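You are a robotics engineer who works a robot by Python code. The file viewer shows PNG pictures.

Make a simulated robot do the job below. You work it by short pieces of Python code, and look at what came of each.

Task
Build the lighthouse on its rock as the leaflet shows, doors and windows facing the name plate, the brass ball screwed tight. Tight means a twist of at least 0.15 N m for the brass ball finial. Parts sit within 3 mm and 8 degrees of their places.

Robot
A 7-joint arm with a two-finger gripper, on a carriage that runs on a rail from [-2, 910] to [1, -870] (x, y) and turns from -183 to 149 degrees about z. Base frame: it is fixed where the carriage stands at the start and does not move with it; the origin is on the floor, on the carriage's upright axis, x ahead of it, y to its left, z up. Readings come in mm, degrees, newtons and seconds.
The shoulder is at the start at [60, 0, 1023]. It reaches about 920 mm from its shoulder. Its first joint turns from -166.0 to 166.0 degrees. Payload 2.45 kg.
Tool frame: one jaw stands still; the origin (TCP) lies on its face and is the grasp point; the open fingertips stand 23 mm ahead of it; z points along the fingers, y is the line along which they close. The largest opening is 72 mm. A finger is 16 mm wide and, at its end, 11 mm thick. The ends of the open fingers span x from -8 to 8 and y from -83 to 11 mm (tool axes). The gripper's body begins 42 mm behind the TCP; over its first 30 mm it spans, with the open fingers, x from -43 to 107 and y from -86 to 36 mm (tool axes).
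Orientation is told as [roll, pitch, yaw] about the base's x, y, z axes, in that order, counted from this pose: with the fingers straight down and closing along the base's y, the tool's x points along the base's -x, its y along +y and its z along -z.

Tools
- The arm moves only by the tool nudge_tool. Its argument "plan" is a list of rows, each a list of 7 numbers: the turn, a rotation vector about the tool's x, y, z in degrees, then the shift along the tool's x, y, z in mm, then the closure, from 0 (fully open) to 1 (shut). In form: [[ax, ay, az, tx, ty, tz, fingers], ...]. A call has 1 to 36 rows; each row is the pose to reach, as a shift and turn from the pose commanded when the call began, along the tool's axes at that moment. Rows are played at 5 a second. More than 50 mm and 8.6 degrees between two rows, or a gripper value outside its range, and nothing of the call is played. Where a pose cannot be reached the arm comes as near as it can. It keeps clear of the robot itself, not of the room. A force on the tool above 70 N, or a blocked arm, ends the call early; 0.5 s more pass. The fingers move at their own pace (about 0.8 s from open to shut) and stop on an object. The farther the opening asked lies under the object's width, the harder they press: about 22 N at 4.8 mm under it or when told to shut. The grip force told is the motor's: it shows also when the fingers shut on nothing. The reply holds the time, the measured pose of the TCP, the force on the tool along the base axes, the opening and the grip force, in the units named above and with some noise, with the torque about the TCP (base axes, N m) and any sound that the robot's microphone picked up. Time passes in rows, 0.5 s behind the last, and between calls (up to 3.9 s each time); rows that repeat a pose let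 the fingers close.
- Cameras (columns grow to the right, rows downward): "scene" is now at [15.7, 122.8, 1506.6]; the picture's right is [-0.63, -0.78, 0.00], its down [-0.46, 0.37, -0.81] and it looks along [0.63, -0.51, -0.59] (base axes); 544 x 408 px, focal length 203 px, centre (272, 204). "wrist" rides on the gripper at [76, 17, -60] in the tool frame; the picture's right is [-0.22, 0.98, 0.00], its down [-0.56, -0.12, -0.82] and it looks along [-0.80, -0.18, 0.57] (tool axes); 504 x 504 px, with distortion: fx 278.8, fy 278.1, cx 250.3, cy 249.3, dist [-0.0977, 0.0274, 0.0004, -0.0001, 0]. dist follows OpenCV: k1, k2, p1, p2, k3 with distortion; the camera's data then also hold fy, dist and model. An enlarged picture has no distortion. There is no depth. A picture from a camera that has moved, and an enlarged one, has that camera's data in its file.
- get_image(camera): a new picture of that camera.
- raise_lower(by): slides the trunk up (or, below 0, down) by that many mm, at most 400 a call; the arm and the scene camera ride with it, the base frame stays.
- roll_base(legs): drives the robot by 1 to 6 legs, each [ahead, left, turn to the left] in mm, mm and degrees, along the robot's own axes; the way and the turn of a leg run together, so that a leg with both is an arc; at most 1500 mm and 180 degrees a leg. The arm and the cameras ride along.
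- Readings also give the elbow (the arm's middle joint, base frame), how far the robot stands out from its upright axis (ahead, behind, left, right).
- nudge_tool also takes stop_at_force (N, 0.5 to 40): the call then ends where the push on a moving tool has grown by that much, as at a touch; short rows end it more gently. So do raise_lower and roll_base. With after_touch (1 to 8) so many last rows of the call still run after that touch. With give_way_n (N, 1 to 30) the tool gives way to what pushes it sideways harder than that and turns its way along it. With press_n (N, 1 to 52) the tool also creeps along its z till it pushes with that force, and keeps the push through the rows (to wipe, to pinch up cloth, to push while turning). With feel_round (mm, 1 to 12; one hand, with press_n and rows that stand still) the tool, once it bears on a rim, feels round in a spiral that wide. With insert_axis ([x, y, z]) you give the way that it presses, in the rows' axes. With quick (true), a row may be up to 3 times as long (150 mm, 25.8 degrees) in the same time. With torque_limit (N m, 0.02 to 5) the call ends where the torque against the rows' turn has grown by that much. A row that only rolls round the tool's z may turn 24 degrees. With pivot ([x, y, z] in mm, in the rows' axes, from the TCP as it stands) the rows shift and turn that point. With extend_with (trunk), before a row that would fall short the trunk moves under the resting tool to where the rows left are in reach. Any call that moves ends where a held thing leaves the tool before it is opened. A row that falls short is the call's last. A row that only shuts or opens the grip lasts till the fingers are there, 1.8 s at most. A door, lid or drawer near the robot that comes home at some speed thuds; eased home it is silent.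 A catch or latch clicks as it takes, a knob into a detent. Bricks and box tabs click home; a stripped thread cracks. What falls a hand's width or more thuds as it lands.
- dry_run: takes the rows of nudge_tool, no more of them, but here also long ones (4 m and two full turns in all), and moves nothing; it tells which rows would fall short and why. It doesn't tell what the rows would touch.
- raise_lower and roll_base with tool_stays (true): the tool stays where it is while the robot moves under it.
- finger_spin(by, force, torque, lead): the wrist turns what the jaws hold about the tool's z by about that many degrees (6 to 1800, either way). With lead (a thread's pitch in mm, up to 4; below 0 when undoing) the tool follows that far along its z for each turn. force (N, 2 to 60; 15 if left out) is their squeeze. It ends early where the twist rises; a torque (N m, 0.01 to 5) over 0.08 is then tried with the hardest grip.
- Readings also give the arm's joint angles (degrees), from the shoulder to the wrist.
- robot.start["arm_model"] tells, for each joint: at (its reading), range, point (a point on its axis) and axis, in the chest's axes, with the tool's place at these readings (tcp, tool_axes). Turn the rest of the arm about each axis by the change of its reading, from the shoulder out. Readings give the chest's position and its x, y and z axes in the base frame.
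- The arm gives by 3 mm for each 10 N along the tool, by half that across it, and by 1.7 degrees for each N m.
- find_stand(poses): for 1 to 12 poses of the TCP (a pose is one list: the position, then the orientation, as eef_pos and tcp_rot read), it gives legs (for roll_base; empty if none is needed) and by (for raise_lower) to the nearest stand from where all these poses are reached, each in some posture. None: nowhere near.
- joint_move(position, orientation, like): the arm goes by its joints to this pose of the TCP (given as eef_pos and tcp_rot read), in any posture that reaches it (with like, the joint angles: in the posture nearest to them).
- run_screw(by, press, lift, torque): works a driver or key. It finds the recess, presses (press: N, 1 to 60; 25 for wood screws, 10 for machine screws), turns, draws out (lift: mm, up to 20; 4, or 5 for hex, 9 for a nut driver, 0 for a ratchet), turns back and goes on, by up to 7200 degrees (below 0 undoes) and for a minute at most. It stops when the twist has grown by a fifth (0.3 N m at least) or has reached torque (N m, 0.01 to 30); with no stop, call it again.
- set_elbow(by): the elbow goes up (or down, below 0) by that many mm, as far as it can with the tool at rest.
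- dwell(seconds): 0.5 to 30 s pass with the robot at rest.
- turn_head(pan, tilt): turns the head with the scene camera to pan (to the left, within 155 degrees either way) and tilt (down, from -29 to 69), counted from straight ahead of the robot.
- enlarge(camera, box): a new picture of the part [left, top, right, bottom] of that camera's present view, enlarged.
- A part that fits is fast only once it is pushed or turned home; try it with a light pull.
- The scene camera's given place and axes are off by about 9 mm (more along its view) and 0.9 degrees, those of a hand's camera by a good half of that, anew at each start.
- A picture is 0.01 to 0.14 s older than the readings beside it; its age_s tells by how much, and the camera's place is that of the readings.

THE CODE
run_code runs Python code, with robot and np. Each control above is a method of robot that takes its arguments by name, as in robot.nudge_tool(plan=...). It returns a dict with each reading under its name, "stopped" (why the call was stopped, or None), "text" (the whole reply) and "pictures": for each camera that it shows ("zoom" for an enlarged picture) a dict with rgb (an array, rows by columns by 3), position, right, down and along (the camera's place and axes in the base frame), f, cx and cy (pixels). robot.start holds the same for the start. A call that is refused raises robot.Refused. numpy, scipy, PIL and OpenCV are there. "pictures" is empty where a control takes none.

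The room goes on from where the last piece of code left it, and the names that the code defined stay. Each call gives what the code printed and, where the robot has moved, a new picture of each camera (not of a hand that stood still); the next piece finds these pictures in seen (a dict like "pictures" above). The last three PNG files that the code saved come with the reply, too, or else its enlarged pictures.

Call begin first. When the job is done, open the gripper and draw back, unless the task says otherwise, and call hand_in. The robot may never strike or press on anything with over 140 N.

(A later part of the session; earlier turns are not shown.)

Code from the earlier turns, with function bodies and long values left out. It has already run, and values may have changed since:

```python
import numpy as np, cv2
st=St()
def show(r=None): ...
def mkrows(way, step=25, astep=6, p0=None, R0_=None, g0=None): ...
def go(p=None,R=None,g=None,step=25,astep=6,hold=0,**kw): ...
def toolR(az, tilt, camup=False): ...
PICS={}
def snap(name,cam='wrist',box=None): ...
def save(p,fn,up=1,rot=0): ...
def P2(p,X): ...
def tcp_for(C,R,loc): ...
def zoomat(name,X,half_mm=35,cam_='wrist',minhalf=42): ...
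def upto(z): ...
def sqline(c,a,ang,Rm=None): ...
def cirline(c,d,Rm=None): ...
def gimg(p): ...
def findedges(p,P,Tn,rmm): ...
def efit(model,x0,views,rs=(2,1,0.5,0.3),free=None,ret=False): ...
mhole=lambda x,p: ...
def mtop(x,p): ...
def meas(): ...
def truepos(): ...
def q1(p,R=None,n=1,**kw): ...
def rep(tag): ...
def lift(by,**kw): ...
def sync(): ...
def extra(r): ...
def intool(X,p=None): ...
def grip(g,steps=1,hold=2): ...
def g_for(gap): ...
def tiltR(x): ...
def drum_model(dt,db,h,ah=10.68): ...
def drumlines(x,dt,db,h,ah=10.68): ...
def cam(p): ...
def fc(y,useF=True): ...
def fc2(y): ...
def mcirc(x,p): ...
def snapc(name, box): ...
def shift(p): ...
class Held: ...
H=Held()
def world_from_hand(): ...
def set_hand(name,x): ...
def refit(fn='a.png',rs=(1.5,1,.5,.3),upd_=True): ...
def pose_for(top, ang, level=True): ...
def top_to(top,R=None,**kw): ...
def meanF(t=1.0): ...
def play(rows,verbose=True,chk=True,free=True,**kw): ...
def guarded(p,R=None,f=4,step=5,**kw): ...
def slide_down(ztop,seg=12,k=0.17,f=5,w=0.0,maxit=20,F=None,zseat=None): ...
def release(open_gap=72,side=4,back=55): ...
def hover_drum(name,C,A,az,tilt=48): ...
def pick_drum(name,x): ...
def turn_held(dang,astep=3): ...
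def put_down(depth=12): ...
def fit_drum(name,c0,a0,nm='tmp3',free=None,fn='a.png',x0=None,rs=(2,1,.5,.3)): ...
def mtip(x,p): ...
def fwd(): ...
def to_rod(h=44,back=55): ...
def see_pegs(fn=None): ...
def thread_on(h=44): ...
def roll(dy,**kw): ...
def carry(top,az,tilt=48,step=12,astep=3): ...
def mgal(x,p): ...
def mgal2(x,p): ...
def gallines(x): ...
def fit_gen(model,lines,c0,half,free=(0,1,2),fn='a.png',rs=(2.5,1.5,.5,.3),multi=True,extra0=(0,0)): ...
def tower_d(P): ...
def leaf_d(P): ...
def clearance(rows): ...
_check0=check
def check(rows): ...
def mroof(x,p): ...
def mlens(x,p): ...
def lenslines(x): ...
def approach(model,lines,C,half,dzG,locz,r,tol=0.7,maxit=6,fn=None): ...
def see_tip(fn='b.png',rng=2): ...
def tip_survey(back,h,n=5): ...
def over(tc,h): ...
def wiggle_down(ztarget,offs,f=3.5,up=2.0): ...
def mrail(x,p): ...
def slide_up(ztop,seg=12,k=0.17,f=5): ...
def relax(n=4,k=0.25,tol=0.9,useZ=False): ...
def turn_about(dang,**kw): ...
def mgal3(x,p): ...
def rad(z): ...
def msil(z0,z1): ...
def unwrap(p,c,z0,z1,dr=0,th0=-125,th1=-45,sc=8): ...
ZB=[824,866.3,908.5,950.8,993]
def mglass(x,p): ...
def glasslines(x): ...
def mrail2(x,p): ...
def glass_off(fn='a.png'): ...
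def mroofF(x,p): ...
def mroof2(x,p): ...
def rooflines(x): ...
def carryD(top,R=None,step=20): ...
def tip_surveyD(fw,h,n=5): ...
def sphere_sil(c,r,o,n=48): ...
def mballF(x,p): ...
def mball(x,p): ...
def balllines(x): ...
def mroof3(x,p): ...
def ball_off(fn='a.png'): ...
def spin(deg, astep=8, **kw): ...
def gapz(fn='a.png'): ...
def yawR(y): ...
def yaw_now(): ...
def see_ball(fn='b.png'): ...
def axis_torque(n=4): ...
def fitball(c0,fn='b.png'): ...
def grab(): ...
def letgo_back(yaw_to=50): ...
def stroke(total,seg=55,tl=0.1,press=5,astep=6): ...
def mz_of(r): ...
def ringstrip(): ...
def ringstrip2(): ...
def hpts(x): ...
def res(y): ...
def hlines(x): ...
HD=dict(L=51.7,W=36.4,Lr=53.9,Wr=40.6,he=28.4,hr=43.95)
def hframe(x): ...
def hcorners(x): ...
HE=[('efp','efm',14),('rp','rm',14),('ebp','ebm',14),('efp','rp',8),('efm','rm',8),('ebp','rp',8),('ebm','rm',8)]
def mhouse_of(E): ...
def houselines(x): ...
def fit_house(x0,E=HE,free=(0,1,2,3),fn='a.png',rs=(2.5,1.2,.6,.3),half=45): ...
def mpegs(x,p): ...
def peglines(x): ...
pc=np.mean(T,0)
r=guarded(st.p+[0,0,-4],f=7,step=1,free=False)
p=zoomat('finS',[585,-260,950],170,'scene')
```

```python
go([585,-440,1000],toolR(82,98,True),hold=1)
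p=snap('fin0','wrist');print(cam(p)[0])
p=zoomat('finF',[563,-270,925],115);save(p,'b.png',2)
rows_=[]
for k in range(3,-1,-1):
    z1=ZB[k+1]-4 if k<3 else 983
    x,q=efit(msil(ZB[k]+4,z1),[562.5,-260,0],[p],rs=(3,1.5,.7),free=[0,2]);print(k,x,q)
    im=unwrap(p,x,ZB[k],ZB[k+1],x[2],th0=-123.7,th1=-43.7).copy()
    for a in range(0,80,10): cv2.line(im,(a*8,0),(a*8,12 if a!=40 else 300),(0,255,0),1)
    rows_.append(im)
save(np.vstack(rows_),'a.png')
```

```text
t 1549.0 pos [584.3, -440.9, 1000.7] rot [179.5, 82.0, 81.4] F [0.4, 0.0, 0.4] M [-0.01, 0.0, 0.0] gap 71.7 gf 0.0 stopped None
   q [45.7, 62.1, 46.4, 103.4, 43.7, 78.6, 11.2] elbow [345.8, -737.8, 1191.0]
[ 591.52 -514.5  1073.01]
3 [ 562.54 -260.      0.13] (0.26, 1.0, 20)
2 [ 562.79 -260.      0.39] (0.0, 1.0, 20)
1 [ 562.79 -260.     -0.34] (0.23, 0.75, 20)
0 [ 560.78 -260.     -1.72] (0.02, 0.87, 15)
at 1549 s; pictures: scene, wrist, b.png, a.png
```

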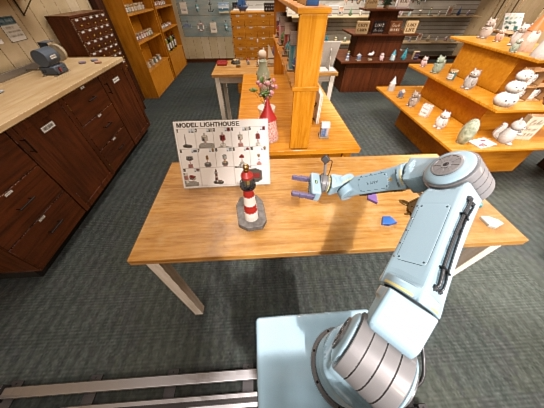

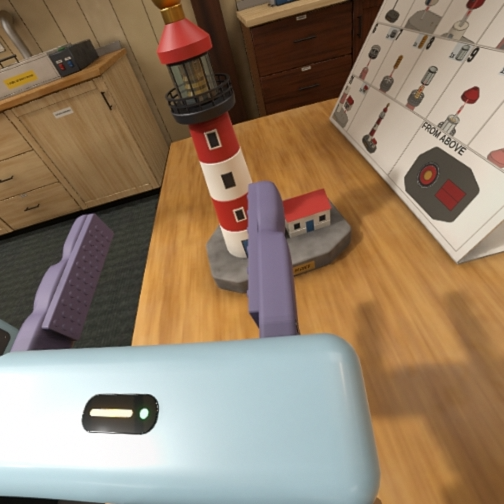

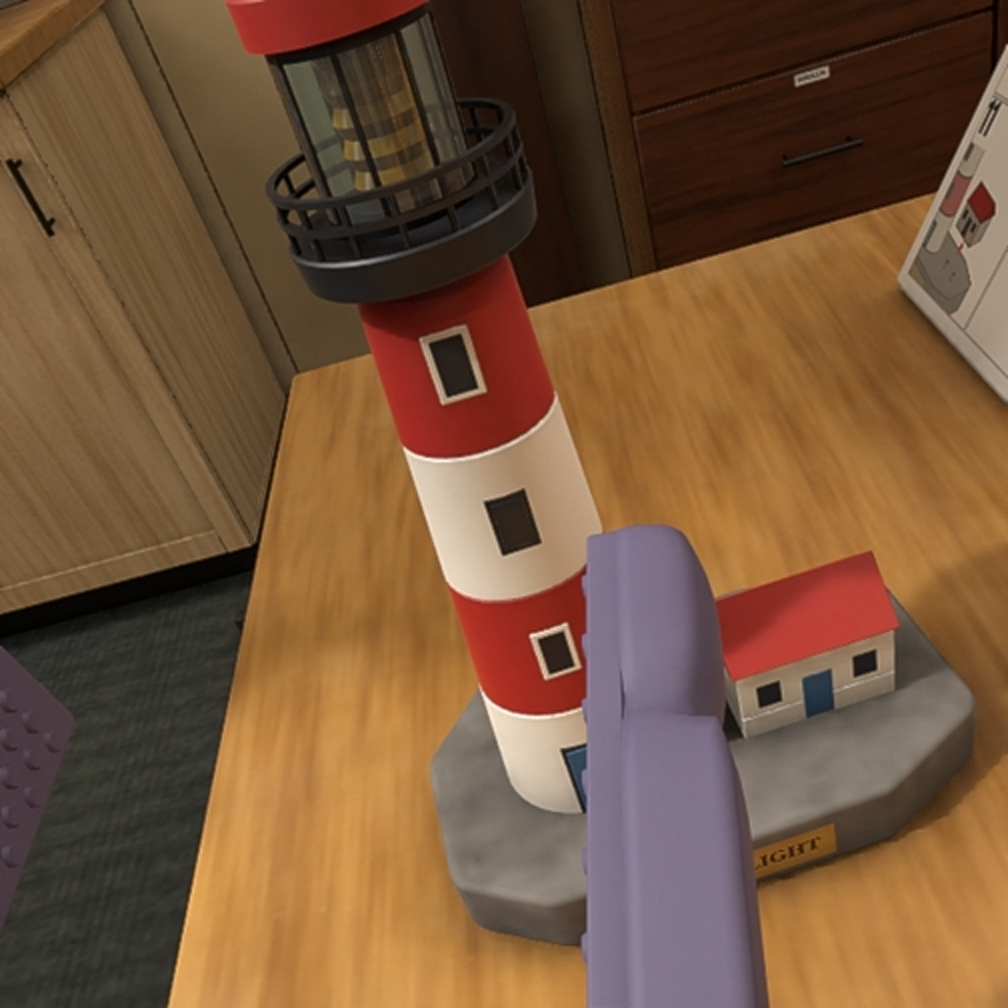

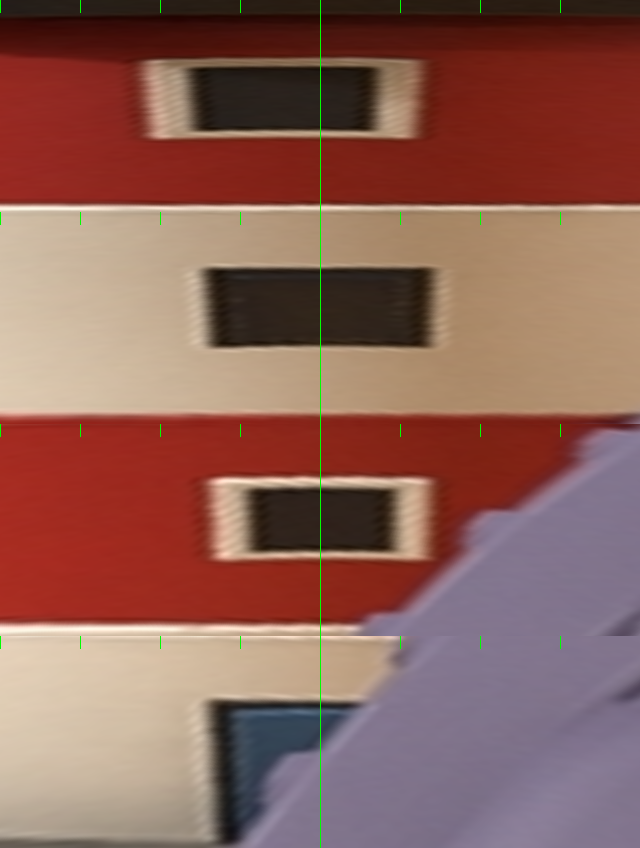

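```python
pF=PICS['finF']
def unwrap_r(p,c,r,z0,z1,th0,th1,sc=5):
    th=np.radians(np.arange(th0,th1,1/sc));zs=np.arange(z1,z0,-0.15)
    TH,Z=np.meshgrid(th,zs)
    W=np.stack([c[0]+r*np.cos(TH),c[1]+r*np.sin(TH),Z],-1).reshape(-1,3)
    uv=(P2(p,W)-.5).reshape(*Z.shape,2).astype(np.float32)
    return cv2.remap(p['rgb'],uv[...,0],uv[...,1],cv2.INTER_CUBIC)
pg=zoomat('finG',[562.6,-265,1025],40)
im=unwrap_r(pg,[562.6,-260],17.1,1000,1042,-83.7-64,-83.7+64).copy();cv2.line(im,(320,0),(320,400),(0,255,0),1)
go([585,-440,985],toolR(80,80,True),hold=1,verbose=False)
p=zoomat('finD',[575,-270,870],80);save(p,'b.png',2)
x,q=efit(msil(ZB[0]+4,ZB[1]-4),[562.5,-260,0],[p],rs=(3,1.5,.7),free=[0,2]);print(x,q)
im2=unwrap(p,x,ZB[0],ZB[1],x[2],th0=-123.7,th1=-43.7).copy();cv2.line(im2,(320,0),(320,300),(0,255,0),1)
save(np.vstack([im,im2]),'a.png');save(pg,'c.png',2)
```

```text
[ 562.64 -260.      0.32] (0.05, 0.95, 20)
at 1550 s; pictures: scene, wrist, b.png, a.png, c.png
```

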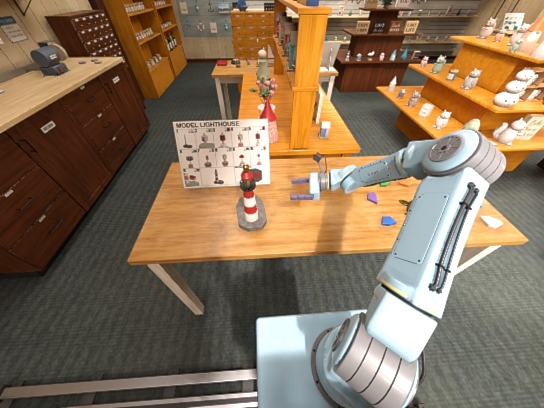

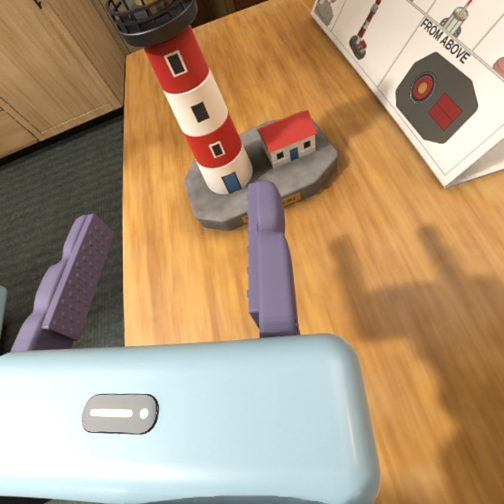

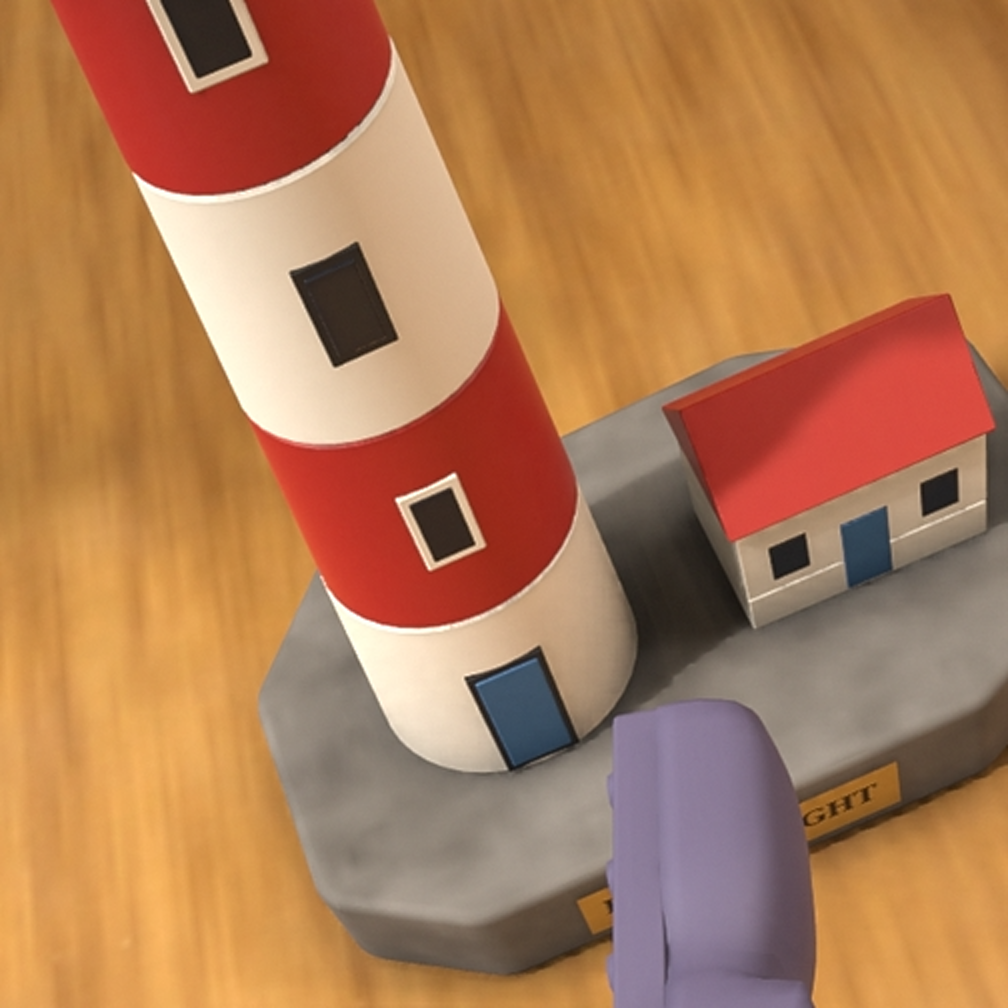

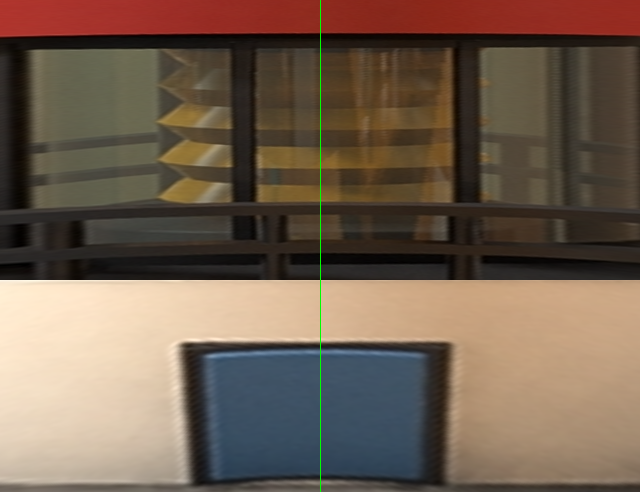

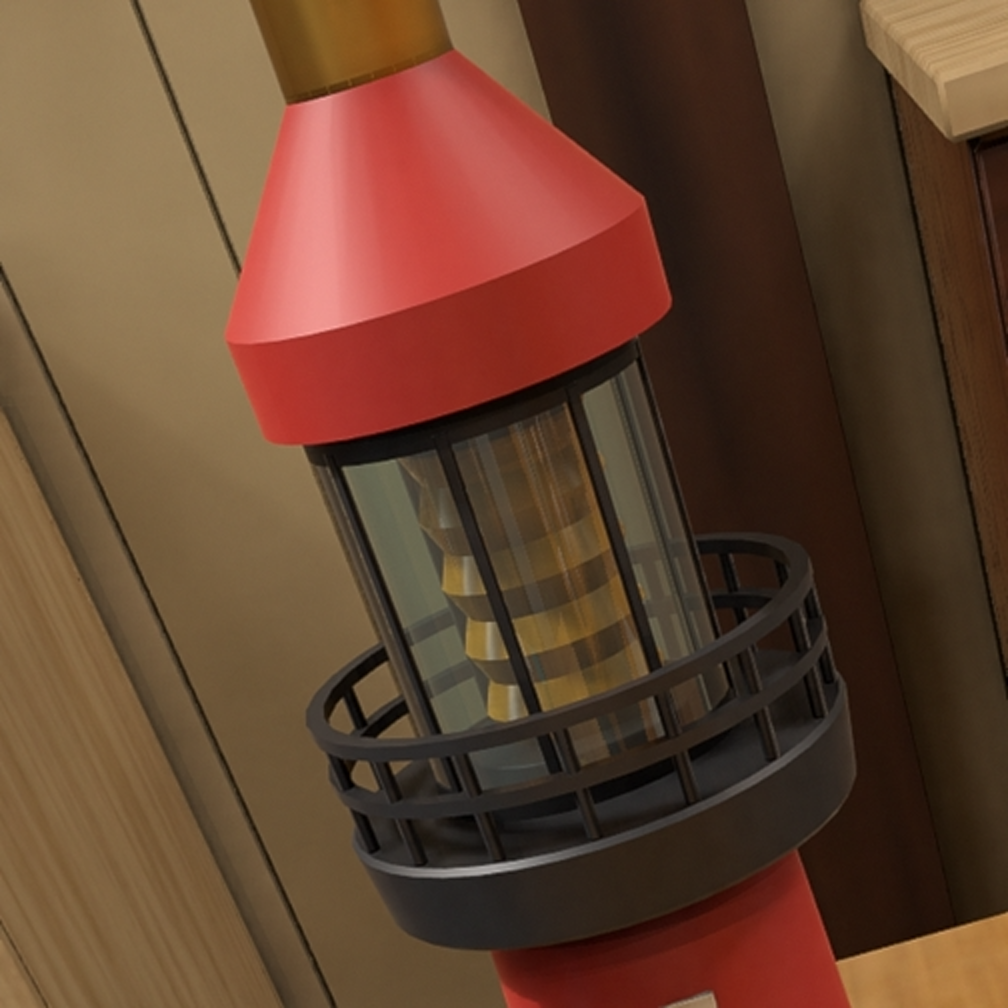

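```python
ims=[]
for nm,c,f in(('frontA',[566.3,-251.8],-85.0),('finG',[562.6,-260],-83.7)):
    im=unwrap_r(PICS[nm],c,26.8,998,1016,f-64,f+64).copy();cv2.line(im,(320,0),(320,400),(0,255,0),1);ims.append(im)
save(np.vstack(ims),'a.png',2)
GC=np.array([562.6,-260,1025.7])
H.c=np.array([0,-17.1,11.])
R1=toolR(95,87,True)
rows=mkrows([(tcp_for(GC,R1,[0,-24,80]),R1,g_for(48)),(tcp_for(GC,R1,H.c),R1,g_for(48))],20,5)
for a in(90,85,80,75,70,65,60):
    Rk=toolR(a,87,True);rows.append((tcp_for(GC,Rk,H.c),Rk,g_for(48)))
print(_check0(rows),clearance(rows))
```

```text
every row is in reach {'tower': (42.6, 16), 'leaf': (195.4, 9)}
at 1550 s; pictures: scene, wrist, a.png
```

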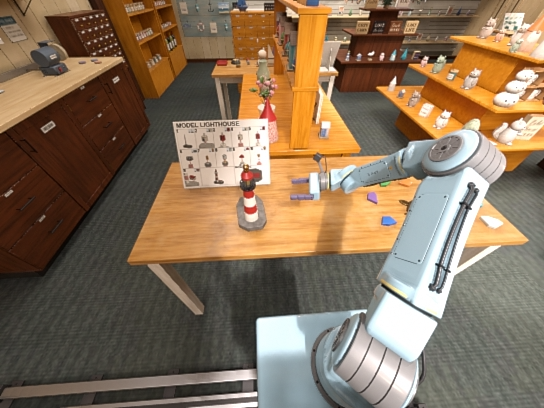

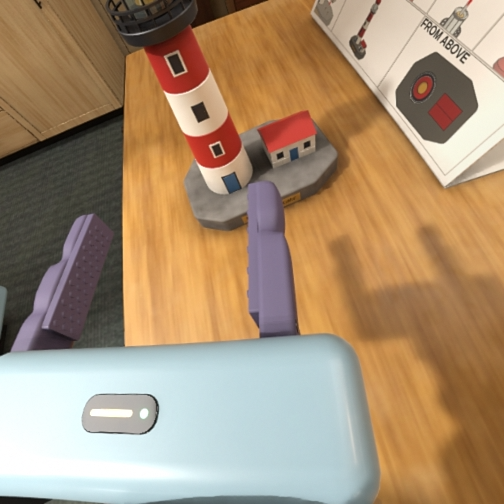

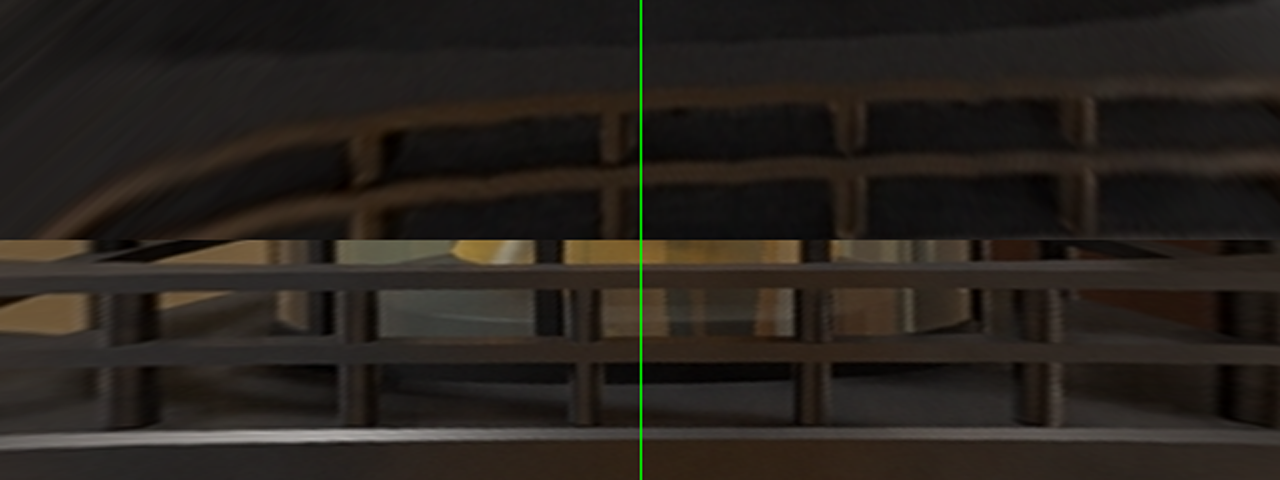

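```python
go([500,-520,1080],toolR(60,50,True),g=0,hold=1)
p=snap('end','scene',(130,100,540,290));save(p,'a.png',2)
p=zoomat('endz',[585,-260,950],170,'scene');save(p,'b.png',2)
save(robot.start['pictures']['scene']['rgb'],'c.png',2)
print(st.last['finger_gap'])
```

```text
t 1552.1 pos [501.1, -520.8, 1081.2] rot [-0.2, 50.1, -120.2] F [0.3, 0.2, 0.1] M [0.0, -0.02, -0.01] gap 71.7 gf 0.1 stopped None
   q [45.4, 17.3, 27.4, 120.4, 42.8, 58.6, 43.9] elbow [181.0, -590.3, 1402.3]
71.7
at 1552 s; pictures: scene, wrist, a.png, b.png, c.png
```

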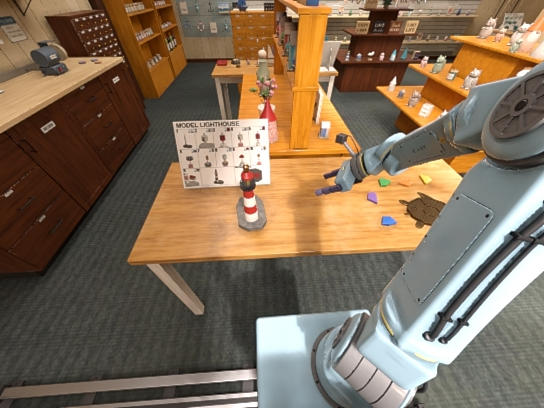

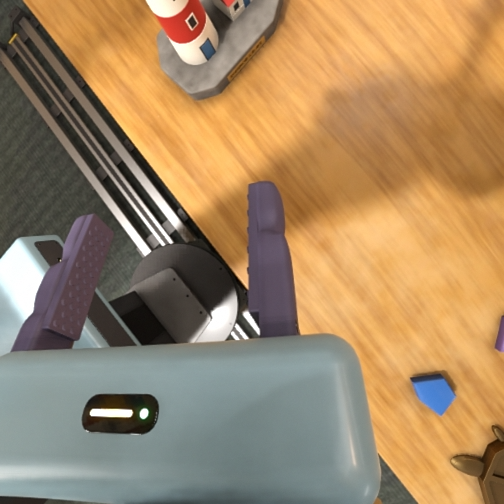

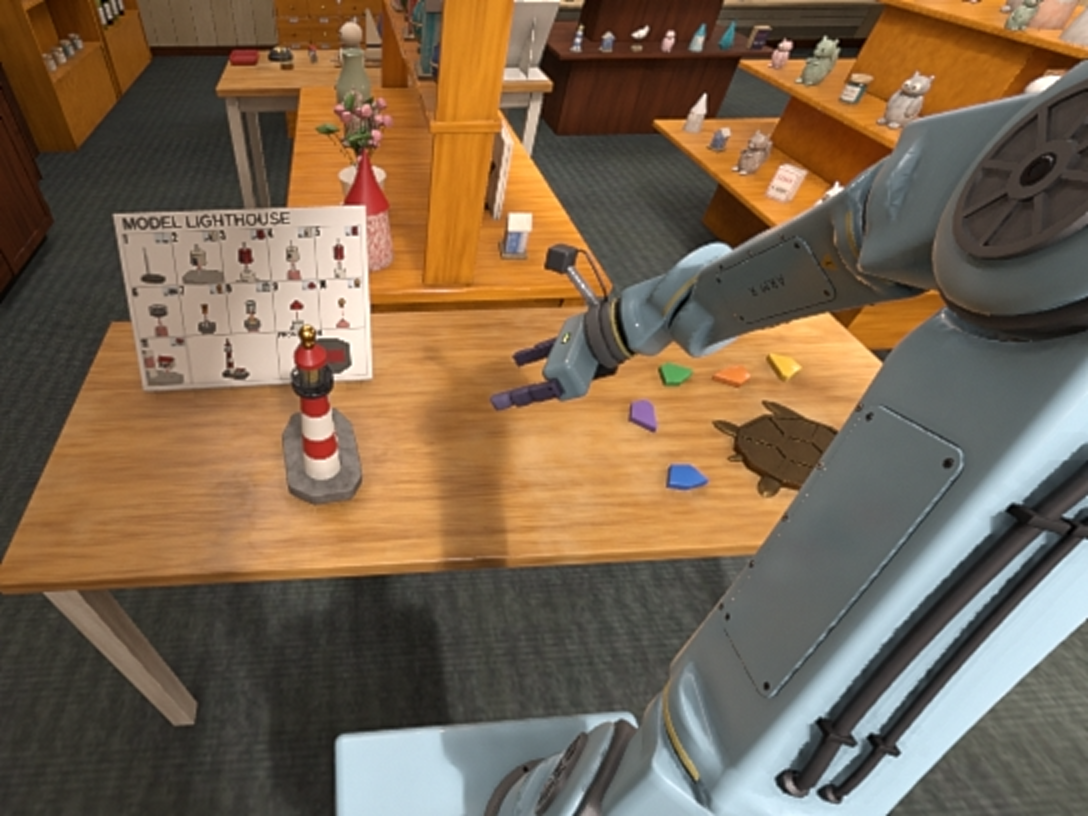

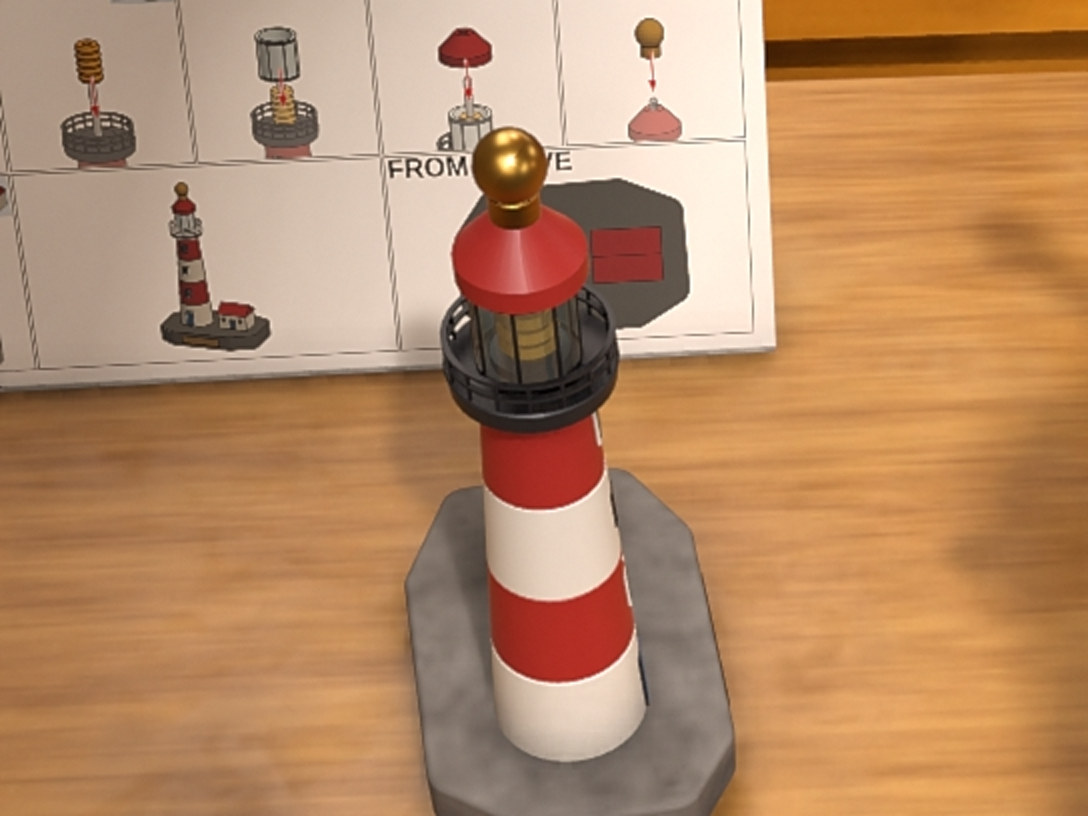

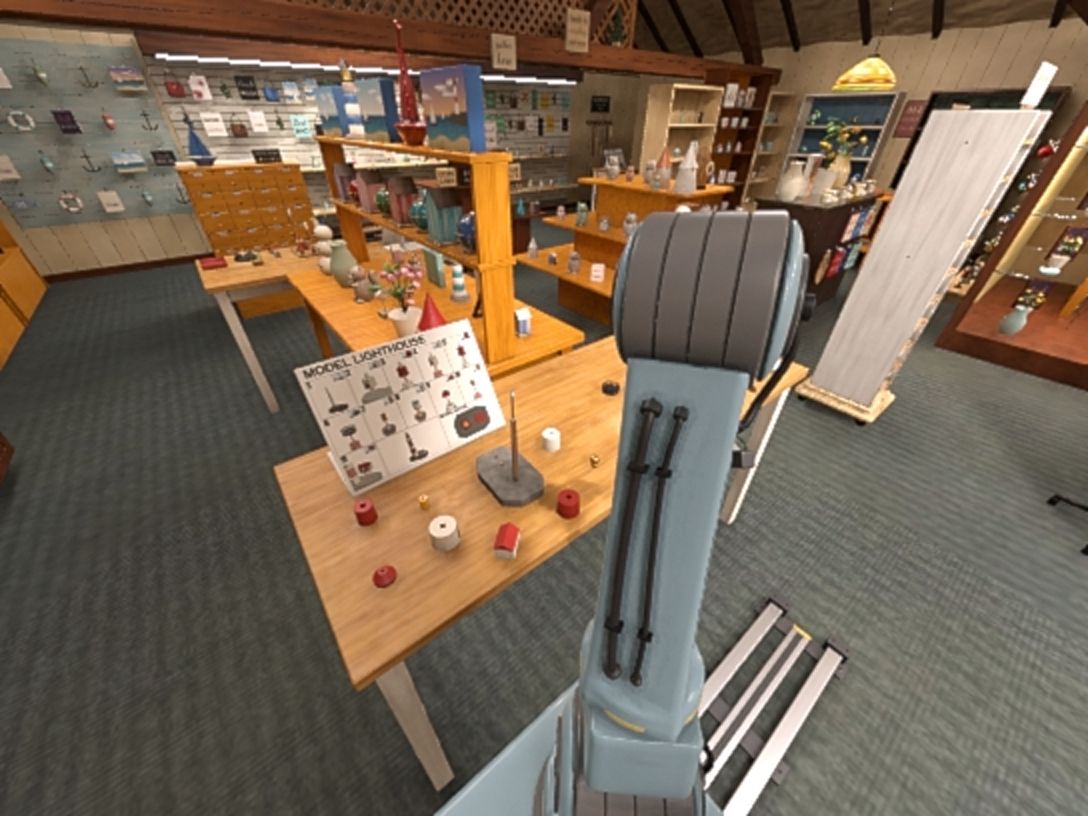

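Request:
hand_in()

```text
Handed in.
```

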